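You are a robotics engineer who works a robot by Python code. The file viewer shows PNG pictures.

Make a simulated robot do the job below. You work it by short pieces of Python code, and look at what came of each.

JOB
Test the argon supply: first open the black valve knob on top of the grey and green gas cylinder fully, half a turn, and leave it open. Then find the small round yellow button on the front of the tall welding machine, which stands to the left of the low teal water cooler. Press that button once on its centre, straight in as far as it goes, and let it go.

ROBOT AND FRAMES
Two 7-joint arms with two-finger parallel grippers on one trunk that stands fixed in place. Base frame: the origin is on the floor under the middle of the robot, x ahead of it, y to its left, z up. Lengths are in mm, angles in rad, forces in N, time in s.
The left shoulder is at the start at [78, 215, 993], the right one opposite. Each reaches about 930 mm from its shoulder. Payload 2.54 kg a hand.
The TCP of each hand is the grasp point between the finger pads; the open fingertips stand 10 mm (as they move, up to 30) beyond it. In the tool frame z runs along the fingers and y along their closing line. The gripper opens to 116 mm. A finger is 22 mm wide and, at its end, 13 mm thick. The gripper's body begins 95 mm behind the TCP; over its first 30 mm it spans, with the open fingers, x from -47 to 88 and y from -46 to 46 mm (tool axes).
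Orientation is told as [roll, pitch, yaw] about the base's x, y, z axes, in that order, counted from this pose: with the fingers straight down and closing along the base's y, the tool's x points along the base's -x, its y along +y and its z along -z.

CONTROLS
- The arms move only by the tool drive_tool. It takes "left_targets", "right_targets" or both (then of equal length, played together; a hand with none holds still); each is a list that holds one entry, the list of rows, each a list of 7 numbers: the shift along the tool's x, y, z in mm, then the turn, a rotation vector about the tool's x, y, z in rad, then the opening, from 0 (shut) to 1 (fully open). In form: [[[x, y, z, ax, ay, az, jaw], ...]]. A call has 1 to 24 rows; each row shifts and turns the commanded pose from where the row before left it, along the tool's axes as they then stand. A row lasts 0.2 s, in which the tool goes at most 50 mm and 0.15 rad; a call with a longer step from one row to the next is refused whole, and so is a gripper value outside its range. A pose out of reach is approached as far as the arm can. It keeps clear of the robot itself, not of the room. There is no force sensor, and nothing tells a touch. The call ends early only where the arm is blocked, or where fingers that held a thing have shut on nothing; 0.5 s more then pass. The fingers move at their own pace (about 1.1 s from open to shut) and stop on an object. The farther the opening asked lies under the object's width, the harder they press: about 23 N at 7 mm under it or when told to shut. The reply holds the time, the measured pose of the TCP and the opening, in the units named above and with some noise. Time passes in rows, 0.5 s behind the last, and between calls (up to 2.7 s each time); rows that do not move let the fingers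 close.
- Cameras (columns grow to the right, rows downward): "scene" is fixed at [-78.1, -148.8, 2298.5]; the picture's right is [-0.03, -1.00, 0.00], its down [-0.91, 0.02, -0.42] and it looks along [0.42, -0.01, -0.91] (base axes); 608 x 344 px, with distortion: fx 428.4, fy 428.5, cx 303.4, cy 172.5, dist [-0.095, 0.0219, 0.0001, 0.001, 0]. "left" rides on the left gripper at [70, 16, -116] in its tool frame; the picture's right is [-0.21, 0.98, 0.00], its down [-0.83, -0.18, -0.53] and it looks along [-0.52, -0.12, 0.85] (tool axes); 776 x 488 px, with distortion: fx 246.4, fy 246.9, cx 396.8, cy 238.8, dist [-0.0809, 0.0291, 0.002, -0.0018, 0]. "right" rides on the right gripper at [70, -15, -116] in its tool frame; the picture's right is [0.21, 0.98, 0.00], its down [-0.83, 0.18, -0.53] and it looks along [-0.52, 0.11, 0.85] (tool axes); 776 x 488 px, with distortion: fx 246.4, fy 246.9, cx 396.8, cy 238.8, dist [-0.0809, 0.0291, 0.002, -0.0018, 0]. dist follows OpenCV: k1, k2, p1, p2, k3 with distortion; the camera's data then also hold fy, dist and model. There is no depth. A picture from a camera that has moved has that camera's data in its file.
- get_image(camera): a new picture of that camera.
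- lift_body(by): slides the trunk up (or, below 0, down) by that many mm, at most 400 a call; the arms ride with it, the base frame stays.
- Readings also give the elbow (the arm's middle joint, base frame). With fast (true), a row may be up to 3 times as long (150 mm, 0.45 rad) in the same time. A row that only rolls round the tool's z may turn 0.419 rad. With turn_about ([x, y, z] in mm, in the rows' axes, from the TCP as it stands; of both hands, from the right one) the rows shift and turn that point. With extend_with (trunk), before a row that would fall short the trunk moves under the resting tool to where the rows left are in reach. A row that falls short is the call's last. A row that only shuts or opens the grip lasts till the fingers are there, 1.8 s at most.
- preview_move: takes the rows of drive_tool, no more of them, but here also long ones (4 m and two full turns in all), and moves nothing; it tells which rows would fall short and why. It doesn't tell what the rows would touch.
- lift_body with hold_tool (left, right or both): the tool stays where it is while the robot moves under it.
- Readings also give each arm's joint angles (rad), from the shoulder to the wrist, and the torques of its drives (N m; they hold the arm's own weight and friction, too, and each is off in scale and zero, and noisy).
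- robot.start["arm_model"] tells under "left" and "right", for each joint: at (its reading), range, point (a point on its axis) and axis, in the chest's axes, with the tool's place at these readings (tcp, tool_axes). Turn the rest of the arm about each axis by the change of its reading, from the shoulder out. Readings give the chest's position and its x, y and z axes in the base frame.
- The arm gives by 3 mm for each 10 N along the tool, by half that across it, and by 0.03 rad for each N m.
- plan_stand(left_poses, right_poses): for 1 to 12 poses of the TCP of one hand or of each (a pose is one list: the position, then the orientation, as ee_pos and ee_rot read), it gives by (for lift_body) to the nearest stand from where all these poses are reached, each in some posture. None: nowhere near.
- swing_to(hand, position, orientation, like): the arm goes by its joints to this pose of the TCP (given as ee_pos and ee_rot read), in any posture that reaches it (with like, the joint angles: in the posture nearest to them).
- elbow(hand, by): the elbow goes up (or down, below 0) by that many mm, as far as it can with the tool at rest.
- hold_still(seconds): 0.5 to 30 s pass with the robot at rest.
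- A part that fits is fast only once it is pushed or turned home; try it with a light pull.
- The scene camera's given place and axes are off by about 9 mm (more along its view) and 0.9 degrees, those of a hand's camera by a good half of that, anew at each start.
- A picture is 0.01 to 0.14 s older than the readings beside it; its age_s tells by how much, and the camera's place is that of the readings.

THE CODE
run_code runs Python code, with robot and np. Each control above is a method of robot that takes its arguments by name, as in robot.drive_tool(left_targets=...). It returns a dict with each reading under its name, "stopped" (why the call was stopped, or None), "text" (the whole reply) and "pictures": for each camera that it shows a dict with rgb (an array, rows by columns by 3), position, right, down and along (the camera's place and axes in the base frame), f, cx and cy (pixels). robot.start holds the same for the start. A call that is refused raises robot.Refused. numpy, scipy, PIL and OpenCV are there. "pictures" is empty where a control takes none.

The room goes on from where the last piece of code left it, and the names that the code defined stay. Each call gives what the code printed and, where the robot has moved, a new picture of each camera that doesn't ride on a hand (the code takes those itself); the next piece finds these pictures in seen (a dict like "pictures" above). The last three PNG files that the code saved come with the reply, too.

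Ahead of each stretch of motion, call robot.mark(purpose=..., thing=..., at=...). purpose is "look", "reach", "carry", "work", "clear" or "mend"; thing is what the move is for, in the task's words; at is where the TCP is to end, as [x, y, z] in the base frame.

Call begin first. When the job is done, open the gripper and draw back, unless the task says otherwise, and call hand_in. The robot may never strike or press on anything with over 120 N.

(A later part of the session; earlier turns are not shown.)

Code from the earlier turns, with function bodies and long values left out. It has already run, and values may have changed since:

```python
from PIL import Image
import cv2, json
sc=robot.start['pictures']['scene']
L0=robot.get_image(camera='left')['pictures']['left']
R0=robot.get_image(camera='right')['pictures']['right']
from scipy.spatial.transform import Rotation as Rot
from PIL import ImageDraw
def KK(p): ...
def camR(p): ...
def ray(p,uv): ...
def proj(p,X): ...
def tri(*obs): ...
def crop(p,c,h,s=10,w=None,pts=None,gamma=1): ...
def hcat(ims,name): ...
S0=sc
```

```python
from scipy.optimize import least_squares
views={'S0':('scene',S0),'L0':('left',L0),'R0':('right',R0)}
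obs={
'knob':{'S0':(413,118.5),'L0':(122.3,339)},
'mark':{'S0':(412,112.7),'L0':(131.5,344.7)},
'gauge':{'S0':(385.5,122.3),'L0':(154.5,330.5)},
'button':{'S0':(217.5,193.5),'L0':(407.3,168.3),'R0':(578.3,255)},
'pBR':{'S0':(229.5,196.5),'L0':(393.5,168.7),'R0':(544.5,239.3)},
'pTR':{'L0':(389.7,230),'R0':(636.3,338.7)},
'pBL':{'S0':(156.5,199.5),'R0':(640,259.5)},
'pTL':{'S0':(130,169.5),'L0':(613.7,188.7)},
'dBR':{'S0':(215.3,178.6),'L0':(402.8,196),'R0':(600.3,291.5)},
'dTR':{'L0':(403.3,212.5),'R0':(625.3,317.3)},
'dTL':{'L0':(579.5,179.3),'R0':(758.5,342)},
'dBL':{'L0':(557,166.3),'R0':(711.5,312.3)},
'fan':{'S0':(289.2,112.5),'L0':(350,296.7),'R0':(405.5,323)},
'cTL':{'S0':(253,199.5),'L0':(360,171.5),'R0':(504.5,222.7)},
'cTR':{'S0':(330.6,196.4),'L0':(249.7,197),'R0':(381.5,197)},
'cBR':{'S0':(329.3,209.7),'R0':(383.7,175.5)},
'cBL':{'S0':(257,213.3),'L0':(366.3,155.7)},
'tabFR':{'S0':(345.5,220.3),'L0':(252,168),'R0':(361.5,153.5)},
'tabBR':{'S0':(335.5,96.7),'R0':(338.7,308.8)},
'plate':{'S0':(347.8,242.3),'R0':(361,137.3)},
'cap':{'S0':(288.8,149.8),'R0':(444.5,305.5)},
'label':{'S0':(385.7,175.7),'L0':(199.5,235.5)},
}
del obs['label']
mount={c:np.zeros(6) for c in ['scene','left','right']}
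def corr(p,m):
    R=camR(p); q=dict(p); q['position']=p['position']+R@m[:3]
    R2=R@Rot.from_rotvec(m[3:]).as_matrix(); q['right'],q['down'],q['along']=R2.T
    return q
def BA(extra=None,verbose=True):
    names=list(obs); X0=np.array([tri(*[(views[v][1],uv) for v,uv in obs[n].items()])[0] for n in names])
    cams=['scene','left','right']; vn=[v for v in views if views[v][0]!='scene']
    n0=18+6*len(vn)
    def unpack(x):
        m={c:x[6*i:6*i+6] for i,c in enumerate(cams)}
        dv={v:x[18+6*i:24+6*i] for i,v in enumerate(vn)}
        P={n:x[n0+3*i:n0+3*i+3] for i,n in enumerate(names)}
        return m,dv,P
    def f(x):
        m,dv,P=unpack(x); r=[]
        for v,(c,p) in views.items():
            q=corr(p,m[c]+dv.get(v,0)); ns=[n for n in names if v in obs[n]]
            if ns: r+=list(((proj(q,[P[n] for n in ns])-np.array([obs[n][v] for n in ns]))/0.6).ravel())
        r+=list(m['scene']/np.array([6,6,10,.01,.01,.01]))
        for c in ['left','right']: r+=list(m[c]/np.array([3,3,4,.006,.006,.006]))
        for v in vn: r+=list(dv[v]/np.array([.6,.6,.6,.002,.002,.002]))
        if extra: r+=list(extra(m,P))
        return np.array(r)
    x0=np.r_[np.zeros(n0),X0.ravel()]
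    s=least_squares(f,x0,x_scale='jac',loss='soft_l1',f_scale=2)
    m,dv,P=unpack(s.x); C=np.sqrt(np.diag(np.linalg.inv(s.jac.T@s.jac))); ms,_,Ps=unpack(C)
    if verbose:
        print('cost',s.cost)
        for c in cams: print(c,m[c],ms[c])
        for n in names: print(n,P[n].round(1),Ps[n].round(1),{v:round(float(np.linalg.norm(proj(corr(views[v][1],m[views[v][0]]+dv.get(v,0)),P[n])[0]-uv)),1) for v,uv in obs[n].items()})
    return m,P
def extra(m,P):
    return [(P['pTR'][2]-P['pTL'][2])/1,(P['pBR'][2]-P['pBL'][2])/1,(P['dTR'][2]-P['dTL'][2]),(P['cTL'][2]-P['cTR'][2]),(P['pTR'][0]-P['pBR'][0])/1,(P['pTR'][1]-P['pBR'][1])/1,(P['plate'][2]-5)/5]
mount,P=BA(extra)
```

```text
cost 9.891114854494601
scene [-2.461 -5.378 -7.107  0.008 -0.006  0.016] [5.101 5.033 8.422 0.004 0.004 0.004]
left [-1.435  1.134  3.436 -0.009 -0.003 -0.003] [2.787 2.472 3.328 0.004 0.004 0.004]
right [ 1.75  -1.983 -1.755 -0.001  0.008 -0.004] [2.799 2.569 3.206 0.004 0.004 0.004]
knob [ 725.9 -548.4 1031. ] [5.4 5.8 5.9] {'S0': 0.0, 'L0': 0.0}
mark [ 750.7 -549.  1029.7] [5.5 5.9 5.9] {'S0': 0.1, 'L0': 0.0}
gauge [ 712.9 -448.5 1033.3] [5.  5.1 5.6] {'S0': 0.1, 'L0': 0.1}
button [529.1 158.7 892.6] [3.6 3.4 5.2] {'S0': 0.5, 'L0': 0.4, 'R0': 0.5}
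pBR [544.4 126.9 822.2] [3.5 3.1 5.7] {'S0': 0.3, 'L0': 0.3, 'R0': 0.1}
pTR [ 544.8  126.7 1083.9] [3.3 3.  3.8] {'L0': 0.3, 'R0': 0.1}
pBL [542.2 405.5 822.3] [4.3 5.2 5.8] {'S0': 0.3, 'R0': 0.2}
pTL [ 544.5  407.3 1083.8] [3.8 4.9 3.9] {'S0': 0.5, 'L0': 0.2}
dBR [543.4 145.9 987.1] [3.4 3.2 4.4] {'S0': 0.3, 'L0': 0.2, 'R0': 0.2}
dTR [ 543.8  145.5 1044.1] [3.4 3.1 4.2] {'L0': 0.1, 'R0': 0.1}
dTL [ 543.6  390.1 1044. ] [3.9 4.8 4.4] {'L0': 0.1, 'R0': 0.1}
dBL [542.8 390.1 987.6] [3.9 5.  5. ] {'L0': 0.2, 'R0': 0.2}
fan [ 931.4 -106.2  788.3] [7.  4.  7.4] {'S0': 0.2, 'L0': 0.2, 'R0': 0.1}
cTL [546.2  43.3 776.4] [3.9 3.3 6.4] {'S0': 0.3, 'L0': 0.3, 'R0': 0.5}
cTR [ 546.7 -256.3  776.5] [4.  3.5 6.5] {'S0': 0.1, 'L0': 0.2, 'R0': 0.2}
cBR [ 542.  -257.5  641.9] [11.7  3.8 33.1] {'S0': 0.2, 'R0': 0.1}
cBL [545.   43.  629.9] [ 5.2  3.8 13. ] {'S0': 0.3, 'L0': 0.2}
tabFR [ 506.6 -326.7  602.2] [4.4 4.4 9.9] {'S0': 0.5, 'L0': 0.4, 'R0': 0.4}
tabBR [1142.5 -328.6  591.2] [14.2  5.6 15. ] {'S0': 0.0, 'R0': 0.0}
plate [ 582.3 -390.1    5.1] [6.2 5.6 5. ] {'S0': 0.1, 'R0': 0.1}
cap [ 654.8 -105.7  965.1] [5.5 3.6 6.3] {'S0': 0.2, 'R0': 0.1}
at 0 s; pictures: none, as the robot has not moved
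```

```python
AM=robot.start['arm_model']; CH=np.array(robot.start['chest position'])
R00=np.diag([-1.,1,-1])
def rpy2R(r): return Rot.from_euler('xyz',r).as_matrix()@R00
def R2rpy(R): return Rot.from_matrix(R@R00.T).as_euler('xyz')
def rod(a,t):
    K=np.array([[0,-a[2],a[1]],[a[2],0,-a[0]],[-a[1],a[0],0]]); return np.eye(3)+np.sin(t)*K+(1-np.cos(t))*K@K
AMn={h:{k:np.array(v,float) for k,v in AM[h].items()} for h in AM}
for h in AMn: AMn[h]['axis']/=np.linalg.norm(AMn[h]['axis'],axis=1)[:,None]
def fk(h,q,ch=None):
    ch=CH if ch is None else ch
    m=AMn[h];R=np.eye(3);t=np.zeros(3);pts=[]
    for i in range(7):
        pts.append(R@m['point'][i]+t+ch)
        Ri=rod(m['axis'][i],q[i]-m['at'][i]); t=t+R@(m['point'][i]-Ri@m['point'][i]); R=R@Ri
    return R@m['tcp']+t+ch,R@m['tool_axes'].T,np.array(pts)
def ik(h,p,R,q0,ch=None,w=0.3):
    rg=AMn[h]['range']; q0=np.clip(q0,rg[:,0]+1e-4,rg[:,1]-1e-4)
    def f(q):
        a,b,_=fk(h,q,ch); return np.r_[a-p,200*Rot.from_matrix(b@R.T).as_rotvec(),w*(q-q0)]
    s=least_squares(f,q0,bounds=(rg[:,0],rg[:,1]),max_nfev=60)
    return s.x,np.linalg.norm(s.fun[:6])
Rz=lambda a:Rot.from_euler('z',a).as_matrix()
Kc=np.array([726,-548.4,1022.])
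qR=np.array(robot.start['right_joint angles']); qL=np.array(robot.start['left_joint angles'])
print(np.degrees(np.arctan2(Kc[1]+215,Kc[0]-78)),np.hypot(Kc[1]+215,Kc[0]-78))
for tilt in [25,35,45,60]:
    print('tilt',tilt); q=qR.copy()
    for yaw in range(-100,50,15):
        R=rpy2R([0,-np.radians(tilt),np.radians(yaw)])
        q,e=ik('right',Kc,R,q)
        W=Kc-235*R[:,2]
        print(yaw,q.round(2),round(e,1),round(np.linalg.norm(W-[77.7,-215.4,993.7])),fk('right',q)[2][3].round())
```

```text
-27.22609994324193 728.738334383474
tilt 25
-100 [-1.15  2.57  1.35  0.5  -1.88  1.72 -1.63] 45.0 746 [ 357. -390. 1113.]
-85 [-1.15  2.57  1.37  0.49 -1.88  1.68 -1.88] 28.7 723 [ 357. -390. 1114.]
-70 [-1.15  2.57  1.39  0.46 -1.85  1.63 -2.14] 13.9 702 [ 357. -390. 1114.]
-55 [-1.15  2.57  1.42  0.41 -1.81  1.6  -2.42] 1.8 686 [ 357. -389. 1115.]
-40 [-1.14  2.48  1.46  0.52 -1.76  1.56 -2.64] 0.0 677 [ 340. -416. 1111.]
-25 [-1.14  2.42  1.51  0.56 -1.7   1.54 -2.9 ] 0.0 674 [ 329. -432. 1107.]
-10 [-1.09  2.3   1.4   0.77 -1.57  1.45 -3.  ] 20.0 679 [ 298. -464. 1105.]
5 [-1.06  2.19  1.36  0.99 -1.57  1.37 -3.  ] 57.7 690 [ 269. -490. 1097.]
20 [-0.99  2.12  1.26  1.16 -1.57  1.28 -3.  ] 98.7 708 [ 248. -504. 1098.]
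35 [-0.85  2.09  1.05  1.3  -1.57  1.14 -3.  ] 140.9 729 [ 227. -511. 1110.]
tilt 35
-100 [-1.15  2.57  1.28  0.6  -1.97  1.72 -1.58] 42.7 735 [ 358. -390. 1112.]
-85 [-1.15  2.57  1.3   0.59 -1.97  1.66 -1.8 ] 20.2 702 [ 358. -390. 1112.]
-70 [-1.15  2.56  1.32  0.57 -1.93  1.6  -2.04] 0.0 674 [ 356. -392. 1113.]
-55 [-1.11  2.41  1.35  0.8  -1.9   1.52 -2.2 ] 0.0 651 [ 324. -436. 1110.]
-40 [-1.1   2.3   1.39  0.91 -1.84  1.44 -2.42] 0.0 638 [ 301. -463. 1102.]
-25 [-1.11  2.23  1.44  0.94 -1.75  1.37 -2.7 ] 0.0 634 [ 285. -479. 1094.]
-10 [-1.08  2.19  1.39  0.91 -1.57  1.31 -3.  ] 3.3 641 [ 274. -488. 1094.]
5 [-1.05  2.1   1.35  1.1  -1.57  1.22 -3.  ] 45.0 657 [ 247. -508. 1086.]
20 [-0.98  2.04  1.25  1.24 -1.57  1.13 -3.  ] 88.8 682 [ 227. -519. 1087.]
35 [-0.83  2.02  1.03  1.36 -1.57  1.   -3.  ] 133.3 712 [ 208. -524. 1098.]
tilt 45
-100 [-1.15  2.57  1.21  0.69 -2.06  1.73 -1.52] 41.8 725 [ 358. -390. 1111.]
-85 [-1.15  2.57  1.22  0.69 -2.06  1.65 -1.72] 13.8 684 [ 358. -390. 1111.]
-70 [-1.12  2.47  1.24  0.83 -2.05  1.57 -1.87] 0.0 647 [ 338. -418. 1113.]
-55 [-1.08  2.32  1.27  1.04 -2.03  1.45 -2.02] 0.0 618 [ 303. -459. 1108.]
-40 [-1.06  2.2   1.31  1.15 -1.97  1.32 -2.25] 0.0 600 [ 274. -487. 1097.]
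-25 [-1.07  2.11  1.36  1.18 -1.85  1.21 -2.55] 0.0 595 [ 252. -506. 1085.]
-10 [-1.1   2.06  1.43  1.13 -1.66  1.14 -2.91] 0.0 604 [ 242. -515. 1074.]
5 [-1.03  2.01  1.32  1.21 -1.57  1.05 -3.  ] 34.7 626 [ 222. -524. 1074.]
20 [-0.96  1.96  1.2   1.32 -1.57  0.95 -3.  ] 80.6 657 [ 205. -532. 1075.]
35 [-0.8   1.95  0.97  1.43 -1.57  0.82 -3.  ] 126.7 695 [ 189. -535. 1086.]
tilt 60
-100 [-1.15  2.57  1.09  0.83 -2.2   1.74 -1.45] 43.2 711 [ 358. -391. 1109.]
-85 [-1.15  2.57  1.09  0.83 -2.21  1.65 -1.58] 8.8 660 [ 358. -391. 1109.]
-70 [-1.09  2.42  1.1   1.07 -2.24  1.54 -1.65] 0.0 613 [ 325. -433. 1114.]
-55 [-1.02  2.26  1.11  1.29 -2.26  1.37 -1.77] 0.0 576 [ 283. -475. 1109.]
-40 [-0.98  2.11  1.13  1.41 -2.23  1.17 -1.97] 0.0 552 [ 244. -507. 1094.]
-25 [-0.97  1.99  1.16  1.44 -2.09  0.96 -2.27] 0.0 545 [ 213. -528. 1077.]
-10 [-0.99  1.91  1.21  1.38 -1.8   0.8  -2.71] 0.0 557 [ 195. -539. 1062.]
5 [-0.97  1.88  1.18  1.36 -1.57  0.72 -3.  ] 22.9 585 [ 185. -543. 1058.]
20 [-0.88  1.86  1.05  1.43 -1.57  0.64 -3.  ] 70.6 626 [ 174. -546. 1060.]
35 [-0.7   1.87  0.79  1.51 -1.57  0.5  -3.  ] 118.3 675 [ 163. -546. 1073.]
at 0 s; pictures: none, as the robot has not moved
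```

```python
from scipy.spatial.transform import Slerp
cmd={'right':(np.array(robot.start['right_ee_pos']),rpy2R([0,0,0])),'left':(np.array(robot.start['left_ee_pos']),rpy2R([0,0,0]))}
def rows_from(p,R,poses):
    rows=[]
    for p2,R2,j in poses:
        rows.append([float(v) for v in np.r_[R.T@(p2-p),Rot.from_matrix(R.T@R2).as_rotvec(),j]]); p,R=p2,R2
    return rows
def GR(tilt,yaw,roll=180): return rpy2R([0,-np.radians(tilt),np.radians(yaw)])@Rz(np.radians(roll))
for tilt in [33,37,42]:
  for y0 in [-70,-62]:
    Rg=GR(tilt,y0); pre=Kc-90*Rg[:,2]
    poses=[(cmd['right'][0]*(1-s)+pre*s,GR(tilt*s,y0*s,180*s),.75) for s in np.linspace(0,1,7)[1:]]
    ys=list(range(y0,10,15))+list(range(10,42,4))
    for y in ys:
        R=GR(tilt,y); poses.append((Kc-10*R[:,2],R,.75))
    r=robot.preview_move(right_targets=[rows_from(*cmd['right'],poses)])
    print(tilt,y0,dict(enumerate(ys,7)),r['text'])
    q=qR.copy()
    for p,R,j in poses:
        q,e=ik('right',p,R,q)
        if tilt==37 and y0==-62: print(q.round(2),round(e,1))
S=corr(S0,mount['scene']);L=corr(L0,mount['left'])
print('nut',tri((S,(402.5,129)),(L,(154,314))))
```

```text
33 -70 {7: -70, 8: -55, 9: -40, 10: -25, 11: -10, 12: 5, 13: 10, 14: 14, 15: 18, 16: 22, 17: 26, 18: 30, 19: 34, 20: 38} right hand would fall short: row 6, 7, 17, 18, 19, 20 (row 6: joint 2 at its end (1 is at the shoulder); short by 21.0 mm and 0.227 rad; no clear posture reaches the last pose from here; it does with the tool turned by [-0.017, -0.489, -0.209] rad about the base axes; with extend_with the robot looks for a place from which the rows are in reach)
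33 -62 {7: -62, 8: -47, 9: -32, 10: -17, 11: -2, 12: 10, 13: 14, 14: 18, 15: 22, 16: 26, 17: 30, 18: 34, 19: 38} right hand would fall short: row 16, 17, 18, 19 (row 16: joint 1, 4 at its end (1 is at the shoulder); short by 2.0 mm and 0.052 rad; no clear posture reaches the last pose from here; it does with the tool turned by [-0.017, -0.489, -0.209] rad about the base axes; with extend_with the robot looks for a place from which the rows are in reach)
37 -70 {7: -70, 8: -55, 9: -40, 10: -25, 11: -10, 12: 5, 13: 10, 14: 14, 15: 18, 16: 22, 17: 26, 18: 30, 19: 34, 20: 38} right hand would fall short: row 6, 19, 20 (row 6: joint 2 at its end (1 is at the shoulder); short by 7.0 mm and 0.07 rad; no clear posture reaches the last pose from here; it does with the tool turned by [0.0, -0.471, -0.227] rad about the base axes; with extend_with the robot looks for a place from which the rows are in reach)
37 -62 {7: -62, 8: -47, 9: -32, 10: -17, 11: -2, 12: 10, 13: 14, 14: 18, 15: 22, 16: 26, 17: 30, 18: 34, 19: 38} right hand would fall short: row 18, 19 (row 18: joint 1 at its end (1 is at the shoulder); short by 2.0 mm and 0.105 rad; no clear posture reaches the last pose from here; it does with the tool turned by [0.0, -0.471, -0.227] rad about the base axes; with extend_with the robot looks for a place from which the rows are in reach)
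[-0.13  2.51  0.58  1.48 -0.69  1.77 -2.04] 0.0
[-0.14  2.57  0.42  1.43 -0.72  1.61 -1.48] 0.0
[-0.22  2.57  0.4   1.36 -0.84  1.51 -0.83] 0.0
[-0.35  2.57  0.43  1.26 -0.99  1.44 -0.16] 0.0
[-0.53  2.57  0.53  1.1  -1.19  1.44  0.51] 0.0
[-0.81  2.57  0.84  0.84 -1.54  1.54  1.12] 0.0
[-0.93  2.52  0.83  0.78 -1.56  1.41  1.1 ] 0.0
[-0.87  2.4   0.86  0.94 -1.56  1.31  0.9 ] 0.0
[-0.84  2.3   0.92  1.01 -1.52  1.22  0.63] 0.0
[-0.86  2.22  0.99  0.99 -1.42  1.18  0.3 ] 0.0
[-0.92  2.19  1.09  0.9  -1.28  1.2  -0.07] 0.0
[-0.98  2.22  1.17  0.75 -1.15  1.28 -0.39] 0.0
[-1.01  2.24  1.2   0.68 -1.11  1.31 -0.51] 0.0
[-1.04  2.27  1.22  0.59 -1.07  1.36 -0.62] 0.0
[-1.07  2.31  1.25  0.47 -1.03  1.42 -0.74] 0.0
[-1.11  2.39  1.28  0.29 -0.99  1.5  -0.89] 0.0
[-1.14  2.47  1.17  0.12 -0.84  1.56 -1.03] 4.1
[-1.14  2.46  1.17  0.12 -0.81  1.57 -1.09] 10.1
[-1.14  2.46  1.14  0.12 -0.77  1.59 -1.15] 16.2
42 -70 {7: -70, 8: -55, 9: -40, 10: -25, 11: -10, 12: 5, 13: 10, 14: 14, 15: 18, 16: 22, 17: 26, 18: 30, 19: 34, 20: 38} right hand would fall short: row 20 (row 20: joint 1 at its end (1 is at the shoulder); short by 2.0 mm and 0.105 rad; no clear posture reaches the last pose from here; it does with the tool turned by [0.017, -0.454, -0.244] rad about the base axes; with extend_with the robot looks for a place from which the rows are in reach)
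42 -62 {7: -62, 8: -47, 9: -32, 10: -17, 11: -2, 12: 10, 13: 14, 14: 18, 15: 22, 16: 26, 17: 30, 18: 34, 19: 38} right hand would fall short: row 19 (row 19: joint 1 at its end (1 is at the shoulder); short by 3.0 mm and 0.105 rad; no clear posture reaches the last pose from here; it does with the tool turned by [0.017, -0.454, -0.244] rad about the base axes; with extend_with the robot looks for a place from which the rows are in reach)
nut (array([ 720.987, -522.537,  968.595]), [0.4, 0.4])
at 0 s; pictures: scene
```

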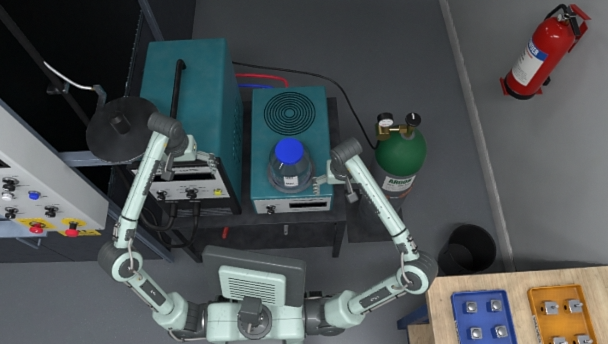

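```python
last={}
def drive(h,poses,**kw):
    rows=rows_from(*cmd[h],poses)
    r=robot.drive_tool(**{h+'_targets':[rows]},**kw)
    cmd[h]=(poses[-1][0].copy(),poses[-1][1].copy()); last['r']=r
    pm=np.array(r[h+'_ee_pos']);Rm=rpy2R(r[h+'_ee_rot'])
    print('stopped',r['stopped'],'t',r['time_s'],'pos',pm,'err',pm-cmd[h][0],'rot err',Rot.from_matrix(Rm@cmd[h][1].T).as_rotvec(),'w',r[h+'_grip_width'])
    print(' q',r[h+'_joint angles'],'tau',r[h+'_joint torques'],'chest',r['chest position'])
    return r
def snap(h,name):
    r=robot.get_image(camera=h); p=r['pictures'][h]; views[name]=(h,p)
    if h!='scene':
        rr=r if h+'_ee_pos' in r else last['r']
        p['tcp']=np.array(rr[h+'_ee_pos']);p['R']=rpy2R(rr[h+'_ee_rot']);p['w']=rr[h+'_grip_width']
    return p
TILT=37;Y0=-65
Rg=GR(TILT,Y0); pre=Kc-85*Rg[:,2]
p0=cmd['right'][0].copy()
N=30
path=[(p0*(1-s)+pre*s+np.array([0,0,20*np.sin(np.pi*s)]),GR(TILT*s,Y0*s,180*s),max(.72,1-.56*s)) for s in np.linspace(0,1,N+1)[1:]]
print(max(np.linalg.norm(r[3:6]) for r in rows_from(*cmd['right'],path)))
pv=robot.preview_move(right_targets=[rows_from(*cmd['right'],path[1::2])]);print(pv['text'])
assert 'short' not in pv['text'] or 'no row' in pv['text'].lower()
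robot.mark(purpose='reach',thing='black valve knob on the gas cylinder',at=[float(v) for v in Kc-10*Rg[:,2]])
drive('right',path[:23])
R1=snap('right','R1')
Image.fromarray(R1['rgb']).resize((1552,976),Image.BICUBIC).save('r.png')
q1=corr(R1,mount['right']);uv=proj(q1,[P['knob'],P['mark'],P['gauge']]);print(uv)
hcat([crop(q1,uv[0],50,8,pts=uv),crop(q1,uv[2],50,8,pts=uv)],'a.png')
```

```text
0.14414874878526768
every row is in reach
stopped None t 5.1 pos [ 635.3 -444.2 1122.8] err [0.611 1.41  0.933] rot err [ 0.005  0.003 -0.   ] w 82.3
 q [-0.574, 2.487, 0.77, 1.1, -1.318, 1.604, 0.297] tau [11.87, 7.84, 5.61, -6.27, -0.56, -0.56, -0.06] chest [47.8, -0.5, 993.9]
[[457.594 120.644]
 [458.937  94.087]
 [358.46  123.424]]
at 5 s; pictures: scene, r.png, a.png
```

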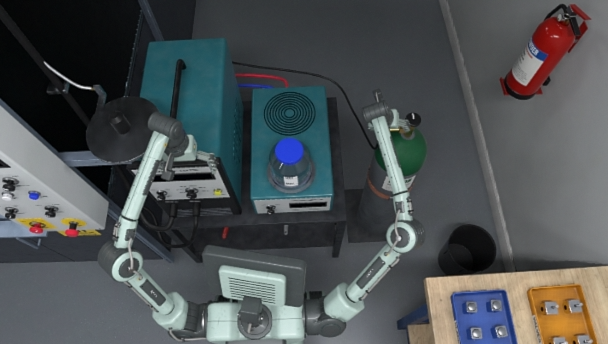

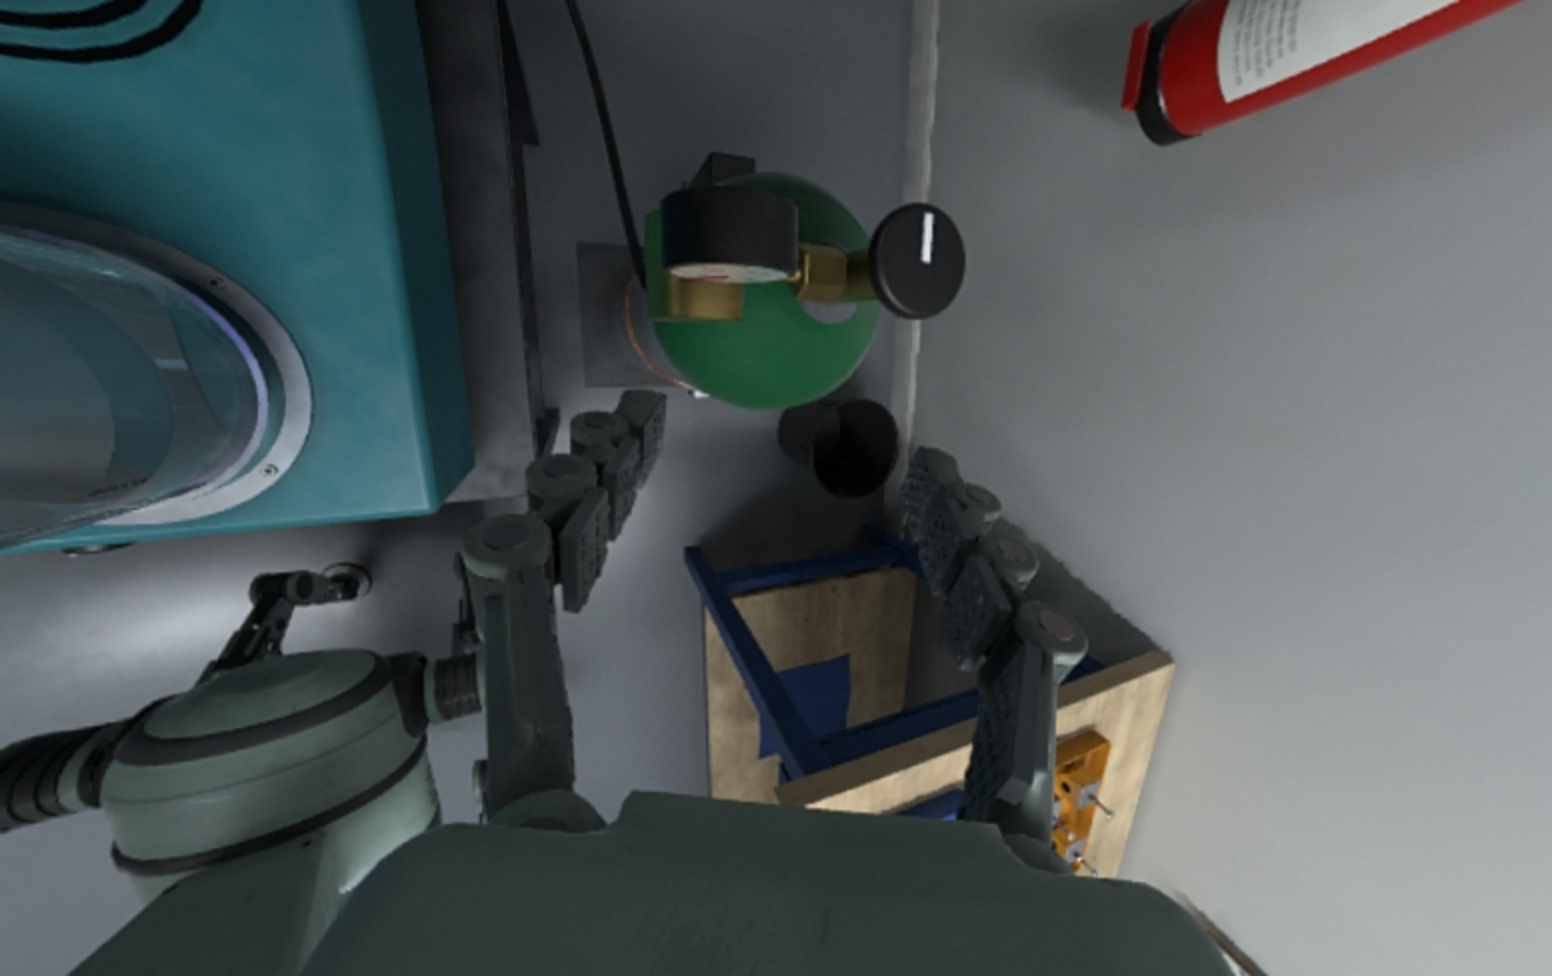

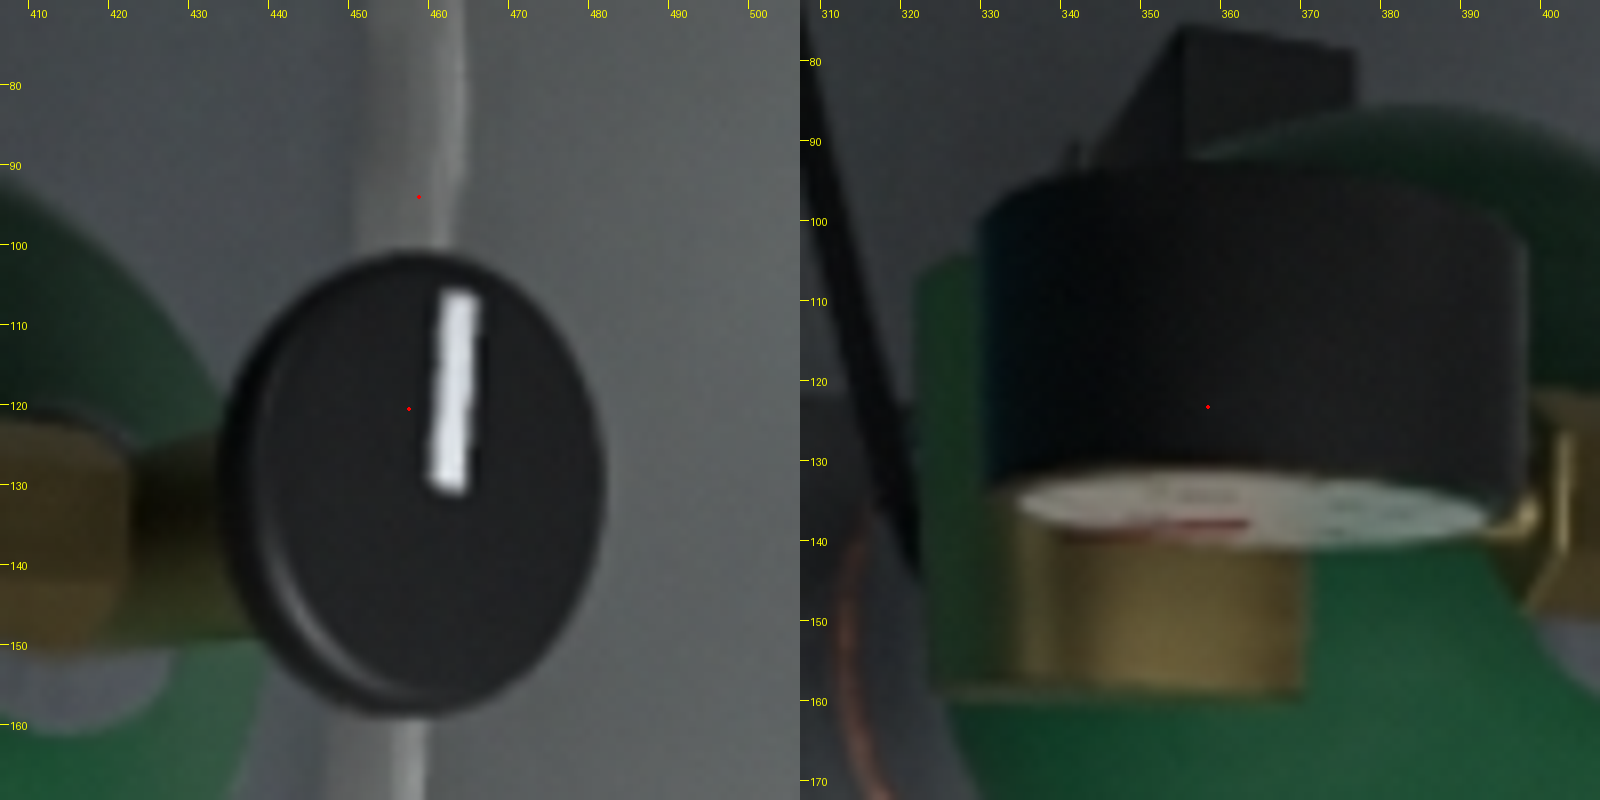

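```python
obs['knob']['R1']=(462.3,130.8);obs['mark']['R1']=(464.1,106);obs['gauge']['R1']=(363.5,136.2)
obs['plate']['R1']=(292.5,192.5)
mount,P=BA(extra)
hcat([crop(R1,(400,255),90,4,w=190,gamma=.55)],'a.png')
hcat([crop(R0,(380,290),100,3,w=240,gamma=.8)],'b.png')
hcat([crop(L0,(440,280),110,3,w=270,gamma=.8)],'c.png')
```

```text
cost 13.18241611191577
scene [-1.135 -2.201 -3.998  0.009 -0.005  0.018] [4.588 4.499 6.713 0.003 0.003 0.004]
left [-4.349  0.248  0.83  -0.011 -0.007 -0.001] [2.949 2.215 2.966 0.004 0.004 0.004]
right [ 0.488 -4.665 -4.931 -0.004  0.007 -0.003] [1.525 2.196 2.845 0.003 0.003 0.004]
knob [ 718.4 -548.7 1037.9] [2.2 3.1 4.5] {'S0': 0.1, 'L0': 0.2, 'R1': 0.1}
mark [ 741.8 -549.6 1036.7] [2.4 3.2 4.6] {'S0': 0.3, 'L0': 0.4, 'R1': 0.3}
gauge [ 705.2 -449.1 1040. ] [1.9 1.8 4. ] {'S0': 0.1, 'L0': 0.1, 'R1': 0.0}
button [526.5 154.1 896.8] [2.5 2.8 4.6] {'S0': 0.5, 'L0': 0.4, 'R0': 0.5}
pBR [541.6 122.5 827. ] [2.3 2.5 4.8] {'S0': 0.3, 'L0': 0.1, 'R0': 0.1}
pTR [ 541.8  122.6 1086.9] [2.1 2.5 3.5] {'L0': 0.3, 'R0': 0.2}
pBL [540.2 399.6 827.1] [3.5 4.6 4.8] {'S0': 0.3, 'R0': 0.2}
pTL [ 542.3  401.6 1086.8] [3.2 4.4 3.6] {'S0': 0.5, 'L0': 0.2}
dBR [540.6 141.6 990.6] [2.3 2.7 4. ] {'S0': 0.3, 'L0': 0.2, 'R0': 0.2}
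dTR [ 540.9  141.3 1047.4] [2.2 2.6 3.7] {'L0': 0.1, 'R0': 0.2}
dTL [ 541.2  384.4 1047.5] [3.1 4.4 3.9] {'L0': 0.0, 'R0': 0.1}
dBL [540.4 384.1 991.6] [3.1 4.5 4.3] {'L0': 0.1, 'R0': 0.2}
fan [ 924.  -110.8  796.1] [4.8 2.2 5.8] {'S0': 0.1, 'L0': 0.2, 'R0': 0.2}
cTL [542.8  38.8 782.8] [2.4 2.3 5.2] {'S0': 0.2, 'L0': 0.3, 'R0': 0.5}
cTR [ 542.2 -258.8  783.1] [1.9 1.5 5.3] {'S0': 0.1, 'L0': 0.3, 'R0': 0.3}
cBR [ 539.1 -259.7  646.5] [11.2  1.8 32.8] {'S0': 0.1, 'R0': 0.1}
cBL [541.3  38.6 638.9] [ 3.9  2.8 11.6] {'S0': 0.3, 'L0': 0.2}
tabFR [ 502.1 -328.   612.4] [2.3 2.3 7.8] {'S0': 0.5, 'L0': 0.5, 'R0': 0.5}
tabBR [1133.4 -331.7  600.7] [12.4  3.3 13.3] {'S0': 0.0, 'R0': 0.0}
plate [ 583.  -392.2    3.9] [2.7 2.5 4.9] {'S0': 0.1, 'R0': 0.2, 'R1': 0.3}
cap [ 650.7 -109.2  968.9] [4.5 2.4 6. ] {'S0': 0.2, 'R0': 0.1}
at 5 s; pictures: a.png, b.png, c.png
```

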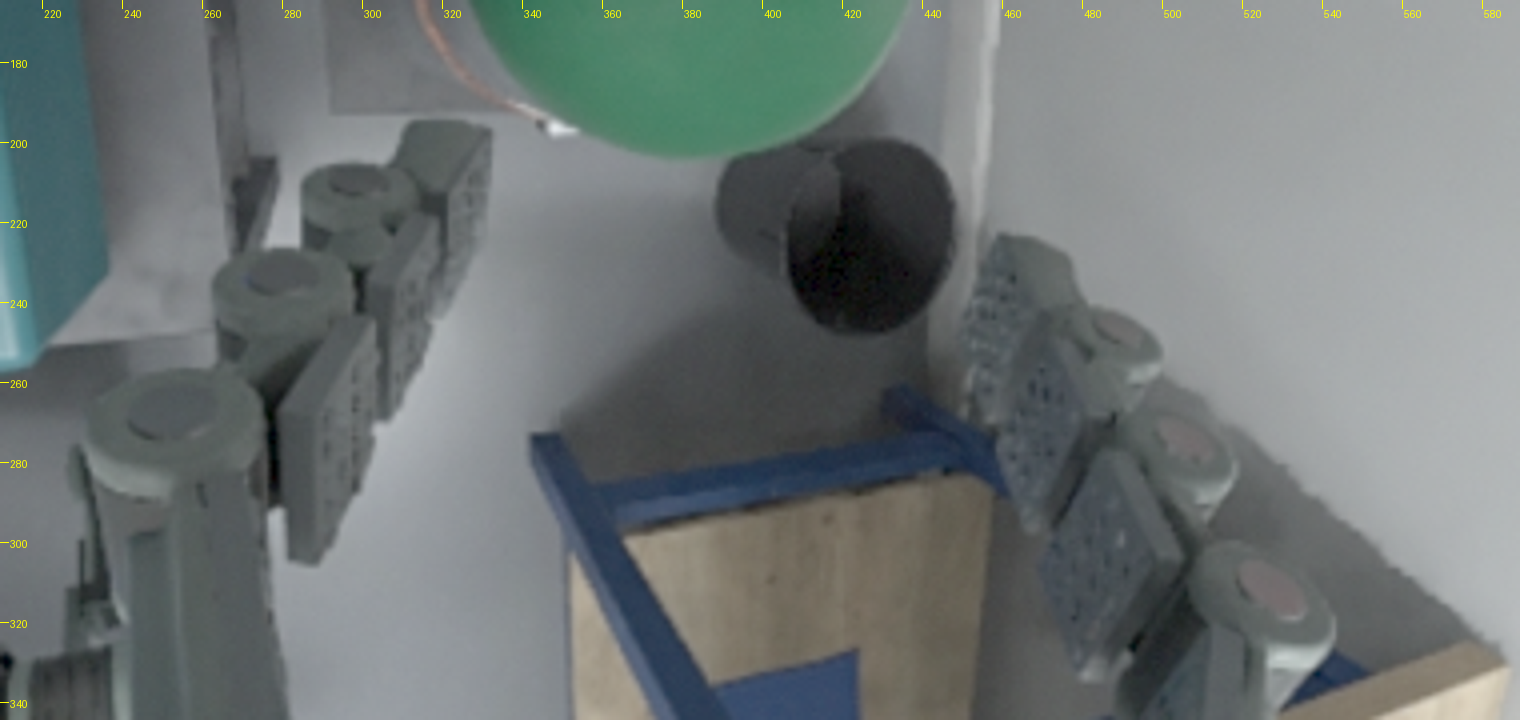

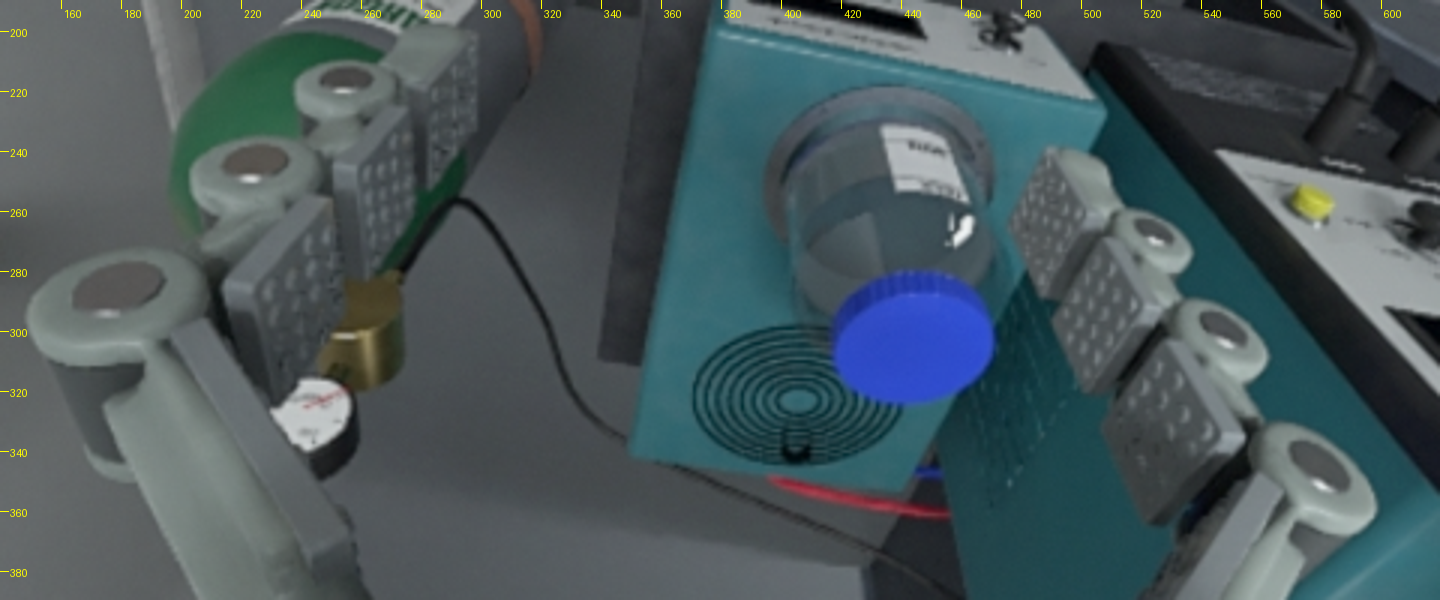

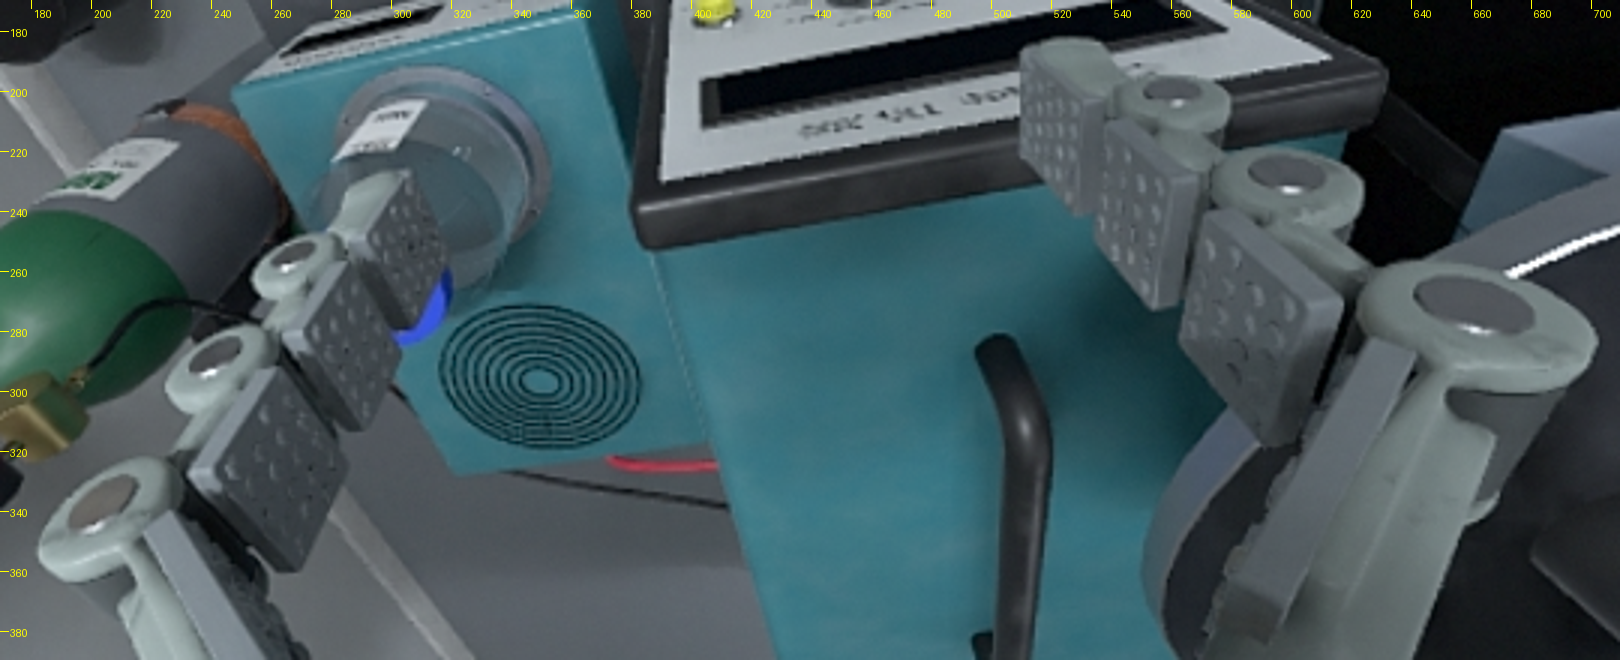

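```python
toolcam={}
for h in ['left','right']:
    ps=[];Rs=[]
    for i in range(4):
        r=robot.get_image(camera=h);p=r['pictures'][h]
        if i==0: print(r.keys())
        rr=r if h+'_ee_pos' in r else last['r']
        Rt=rpy2R(rr[h+'_ee_rot']);ps.append(Rt.T@(p['position']-rr[h+'_ee_pos']));Rs.append(Rt.T@camR(p))
        print(p['position'],p['along'],rr[h+'_ee_pos'],ps[-1])
    q={k:p[k] for k in ['f','fy','cx','cy','dist']};q['position']=np.mean(ps,0);q['right'],q['down'],q['along']=np.mean(Rs,0).T
    toolcam[h]=q;print(q)
def sym(h,a,b,m=None):
    c=corr(toolcam[h],mount[h] if m is None else m); o,d=ray(c,a);o2,d2=ray(c,b);F=np.array([1,-1,1]);o=o*F;d=d*F
    n=np.cross(d,d2);n/=np.linalg.norm(n);t=np.linalg.lstsq(np.c_[d,-d2],o2-o,rcond=None)[0]
    return (o+t[0]*d+o2+t[1]*d2)/2,(o2-o)@n
def onplane(c,uv,ax,val):
    o,d=ray(c,uv);return o+d*(val-o[ax])/d[ax]
fing={'R0':('right',[((255,216),(524.5,266)),((224.7,243.5),(547,298.5)),((179,285.7),(579,344.3)),((298.5,200.5),(489,238.5))]),
'L0':('left',[((267.3,255),(560.3,199.7)),((241.3,287.7),(598.7,227.3)),((203.5,337),(661.3,271.3)),((306,226),(510,186))]),
'R1':('right',[((299.5,209),(489.7,247)),((280,232),(505.3,274.3)),((252.5,267),(527.7,311.7)),((332.3,197),(458.7,223.3))])}
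for v,(h,prs) in fing.items():
    for a,b in prs:
        c=corr(toolcam[h],mount[h])
        print(v,onplane(c,a,0,11).round(1),onplane(c,b,0,11).round(1),'nominal',onplane(toolcam[h],a,0,11).round(1),onplane(toolcam[h],b,0,11).round(1))
```

```text
dict_keys(['stopped', 'text', 'taken', 'pictures'])
[ 386.3  173.5 1359.7] [ 0.52  -0.115 -0.846] [454.7, 158.1, 1243.2] [  68.617   15.468 -116.363]
[ 386.3  173.5 1359.7] [ 0.52  -0.115 -0.846] [454.7, 158.1, 1243.2] [  68.617   15.468 -116.363]
[ 386.3  173.5 1359.7] [ 0.52  -0.115 -0.846] [454.7, 158.1, 1243.2] [  68.617   15.468 -116.363]
[ 386.3  173.5 1359.7] [ 0.52  -0.115 -0.846] [454.7, 158.1, 1243.2] [  68.617   15.468 -116.363]
{'f': 246.4, 'fy': 246.9, 'cx': 396.8, 'cy': 238.8, 'dist': array([-0.081,  0.029,  0.002, -0.002,  0.   ]), 'position': array([  68.617,   15.468, -116.363]), 'right': array([-0.216,  0.976, -0.   ]), 'down': array([-0.825, -0.182, -0.534]), 'along': array([-0.522, -0.115,  0.845])}
dict_keys(['stopped', 'text', 'taken', 'pictures'])
[ 669.7 -393.  1243.9] [-0.252 -0.374 -0.892] [635.3, -444.2, 1122.8] [  70.989  -16.06  -114.772]
[ 669.7 -393.  1243.9] [-0.252 -0.374 -0.892] [635.3, -444.2, 1122.8] [  70.989  -16.06  -114.772]
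[ 669.7 -393.  1243.9] [-0.252 -0.374 -0.892] [635.3, -444.2, 1122.8] [  70.989  -16.06  -114.772]
[ 669.7 -393.  1243.9] [-0.252 -0.374 -0.892] [635.3, -444.2, 1122.8] [  70.989  -16.06  -114.772]
{'f': 246.4, 'fy': 246.9, 'cx': 396.8, 'cy': 238.8, 'dist': array([-0.081,  0.029,  0.002, -0.002,  0.   ]), 'position': array([  70.989,  -16.06 , -114.772]), 'right': array([ 0.214,  0.977, -0.001]), 'down': array([-0.825,  0.181, -0.535]), 'along': array([-0.522,  0.115,  0.845])}
R0 [ 11.  -71.2 -12.6] [ 11.   71.1 -12.6] nominal [ 11.  -66.3 -20.4] [ 11.   62.3 -20.9]
R0 [ 11.  -72.  -36.7] [ 11.   71.4 -36.9] nominal [ 11.  -66.7 -42.3] [ 11.   62.5 -42.8]
R0 [ 11.  -72.5 -60.9] [ 11.   71.9 -61.2] nominal [ 11.  -67.1 -64.5] [ 11.   63.1 -64.7]
R0 [ 11.  -58.3  11.6] [11.  57.6 11. ] nominal [ 11.  -54.6   1.7] [11.  50.2  0.5]
L0 [ 11.  -70.7 -16.5] [ 11.   72.6 -16.5] nominal [ 11.  -65.7 -15.2] [ 11.   78.9 -15.6]
L0 [ 11.  -72.  -39.9] [ 11.   73.2 -41.1] nominal [ 11.  -66.9 -39.1] [ 11.   79.1 -40.9]
L0 [ 11.  -72.7 -64.6] [ 11.   73.9 -65.7] nominal [ 11.  -67.5 -64. ] [ 11.   79.3 -65.9]
L0 [ 11.  -57.3   8.1] [11.  59.   7.3] nominal [ 11.  -52.4  10. ] [11.  65.5  9. ]
R1 [ 11.  -54.7   2.2] [11.  54.4  0.7] nominal [ 11.  -51.2  -6.9] [11.  47.4 -8.8]
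R1 [ 11.  -55.6 -22. ] [ 11.   54.6 -23.5] nominal [ 11.  -51.9 -29. ] [ 11.   47.6 -30.6]
R1 [ 11.  -56.  -47.1] [ 11.   55.6 -47.4] nominal [ 11.  -52.1 -51.8] [ 11.   48.5 -52.3]
R1 [ 11.  -41.9  24.7] [11.  40.2 23.6] nominal [ 11.  -39.7  13.5] [11.  34.6 12. ]
at 5 s; pictures: none, as the robot has not moved
```

```python
Kc=np.array([718.4,-548.7,1031.])
pre=Kc-80*Rg[:,2]; pa=cmd['right'][0].copy(); s0=23/30
path=[]
for u in np.linspace(0,1,8)[1:]:
    s=s0+(1-s0)*u; path.append((pa*(1-u)+pre*u+np.array([0,0,8*np.sin(np.pi*u)]),GR(TILT*s,Y0*s,180*s),.72))
# clearance of finger corners to the gauge
def gauge_dist(X):
    dx=np.maximum(0,np.abs(X[:,0]-718)-14); dr=np.maximum(0,np.hypot(X[:,1]+449,X[:,2]-1040)-27); return np.hypot(dx,dr)
def hand_pts(w,tip):
    f=[(x,s*(w/2+t),z) for x in(-12,12) for s in(-1,1) for z in np.linspace(-95,tip,13) for t in (0,13 if z>tip-12 else 26)]
    b=[(x,y,z) for x in(-47,0,88) for y in np.linspace(-46,46,9) for z in(-95,-110,-125,-160)]
    return np.array(f+b)
HP=hand_pts(82,24)
print([round(gauge_dist(HP@R.T+p).min()) for p,R,j in path])
print([round(gauge_dist(HP@GR(TILT,y).T+Kc-15*GR(TILT,y)[:,2]).min()) for y in range(-70,31,10)])
assert min(gauge_dist(HP@R.T+p).min() for p,R,j in path)>15
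drive('right',path)
R2=snap('right','R2')
Image.fromarray(R2['rgb']).resize((1552,976),Image.BICUBIC).save('r.png')
q1=corr(R2,mount['right']);uv=proj(q1,[P['knob'],P['mark'],P['gauge']]);print(uv)
hcat([crop(q1,uv[0],50,8,pts=uv,gamma=.7),crop(q1,uv[2],50,8,pts=uv,gamma=.7)],'a.png')
```

```text
[41, 29, 21, 12, 10, 14, 25]
[24, 24, 14, 5, 2, 1, 3, 6, 7, 11, 19]
Traceback (most recent call last):
  File "code11", line 17, in <module>
    assert min(gauge_dist(HP@R.T+p).min() for p,R,j in path)>15
           ^^^^^^^^^^^^^^^^^^^^^^^^^^^^^^^^^^^^^^^^^^^^^^^^^^^^
AssertionError
at 5 s; pictures: none, as the robot has not moved
```

```python
path=[]
for u in np.linspace(0,1,8)[1:]:
    s=s0+(1-s0)*u; path.append((pa*(1-u)+pre*u+np.array([-6,-8,16])*np.sin(np.pi*u),GR(TILT*s,Y0*s,180*s),.72))
print([round(gauge_dist(HP@R.T+p).min()) for p,R,j in path])
assert min(gauge_dist(HP@R.T+p).min() for p,R,j in path)>15
drive('right',path)
R2=snap('right','R2')
Image.fromarray(R2['rgb']).resize((1552,976),Image.BICUBIC).save('r.png')
q1=corr(R2,mount['right']);uv=proj(q1,[P['knob'],P['mark'],P['gauge']]);print(uv)
hcat([crop(q1,uv[0],50,8,pts=uv,gamma=.7),crop(q1,uv[2],50,8,pts=uv,gamma=.7)],'a.png')
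```

```text
[43, 35, 29, 20, 18, 18, 25]
stopped None t 7.0 pos [ 697.5 -504.9 1095.2] err [-0.553  0.166  0.309] rot err [-0.003 -0.001 -0.006] w 82.3
 q [-0.853, 2.562, 0.93, 0.806, -1.625, 1.595, 1.155] tau [14.01, 6.02, 4.29, -5.28, -0.7, -0.59, 0.02] chest [47.6, -0.4, 993.9]
[[395.388 188.696]
 [372.549 171.455]
 [335.553 301.573]]
at 7 s; pictures: scene, r.png, a.png
```

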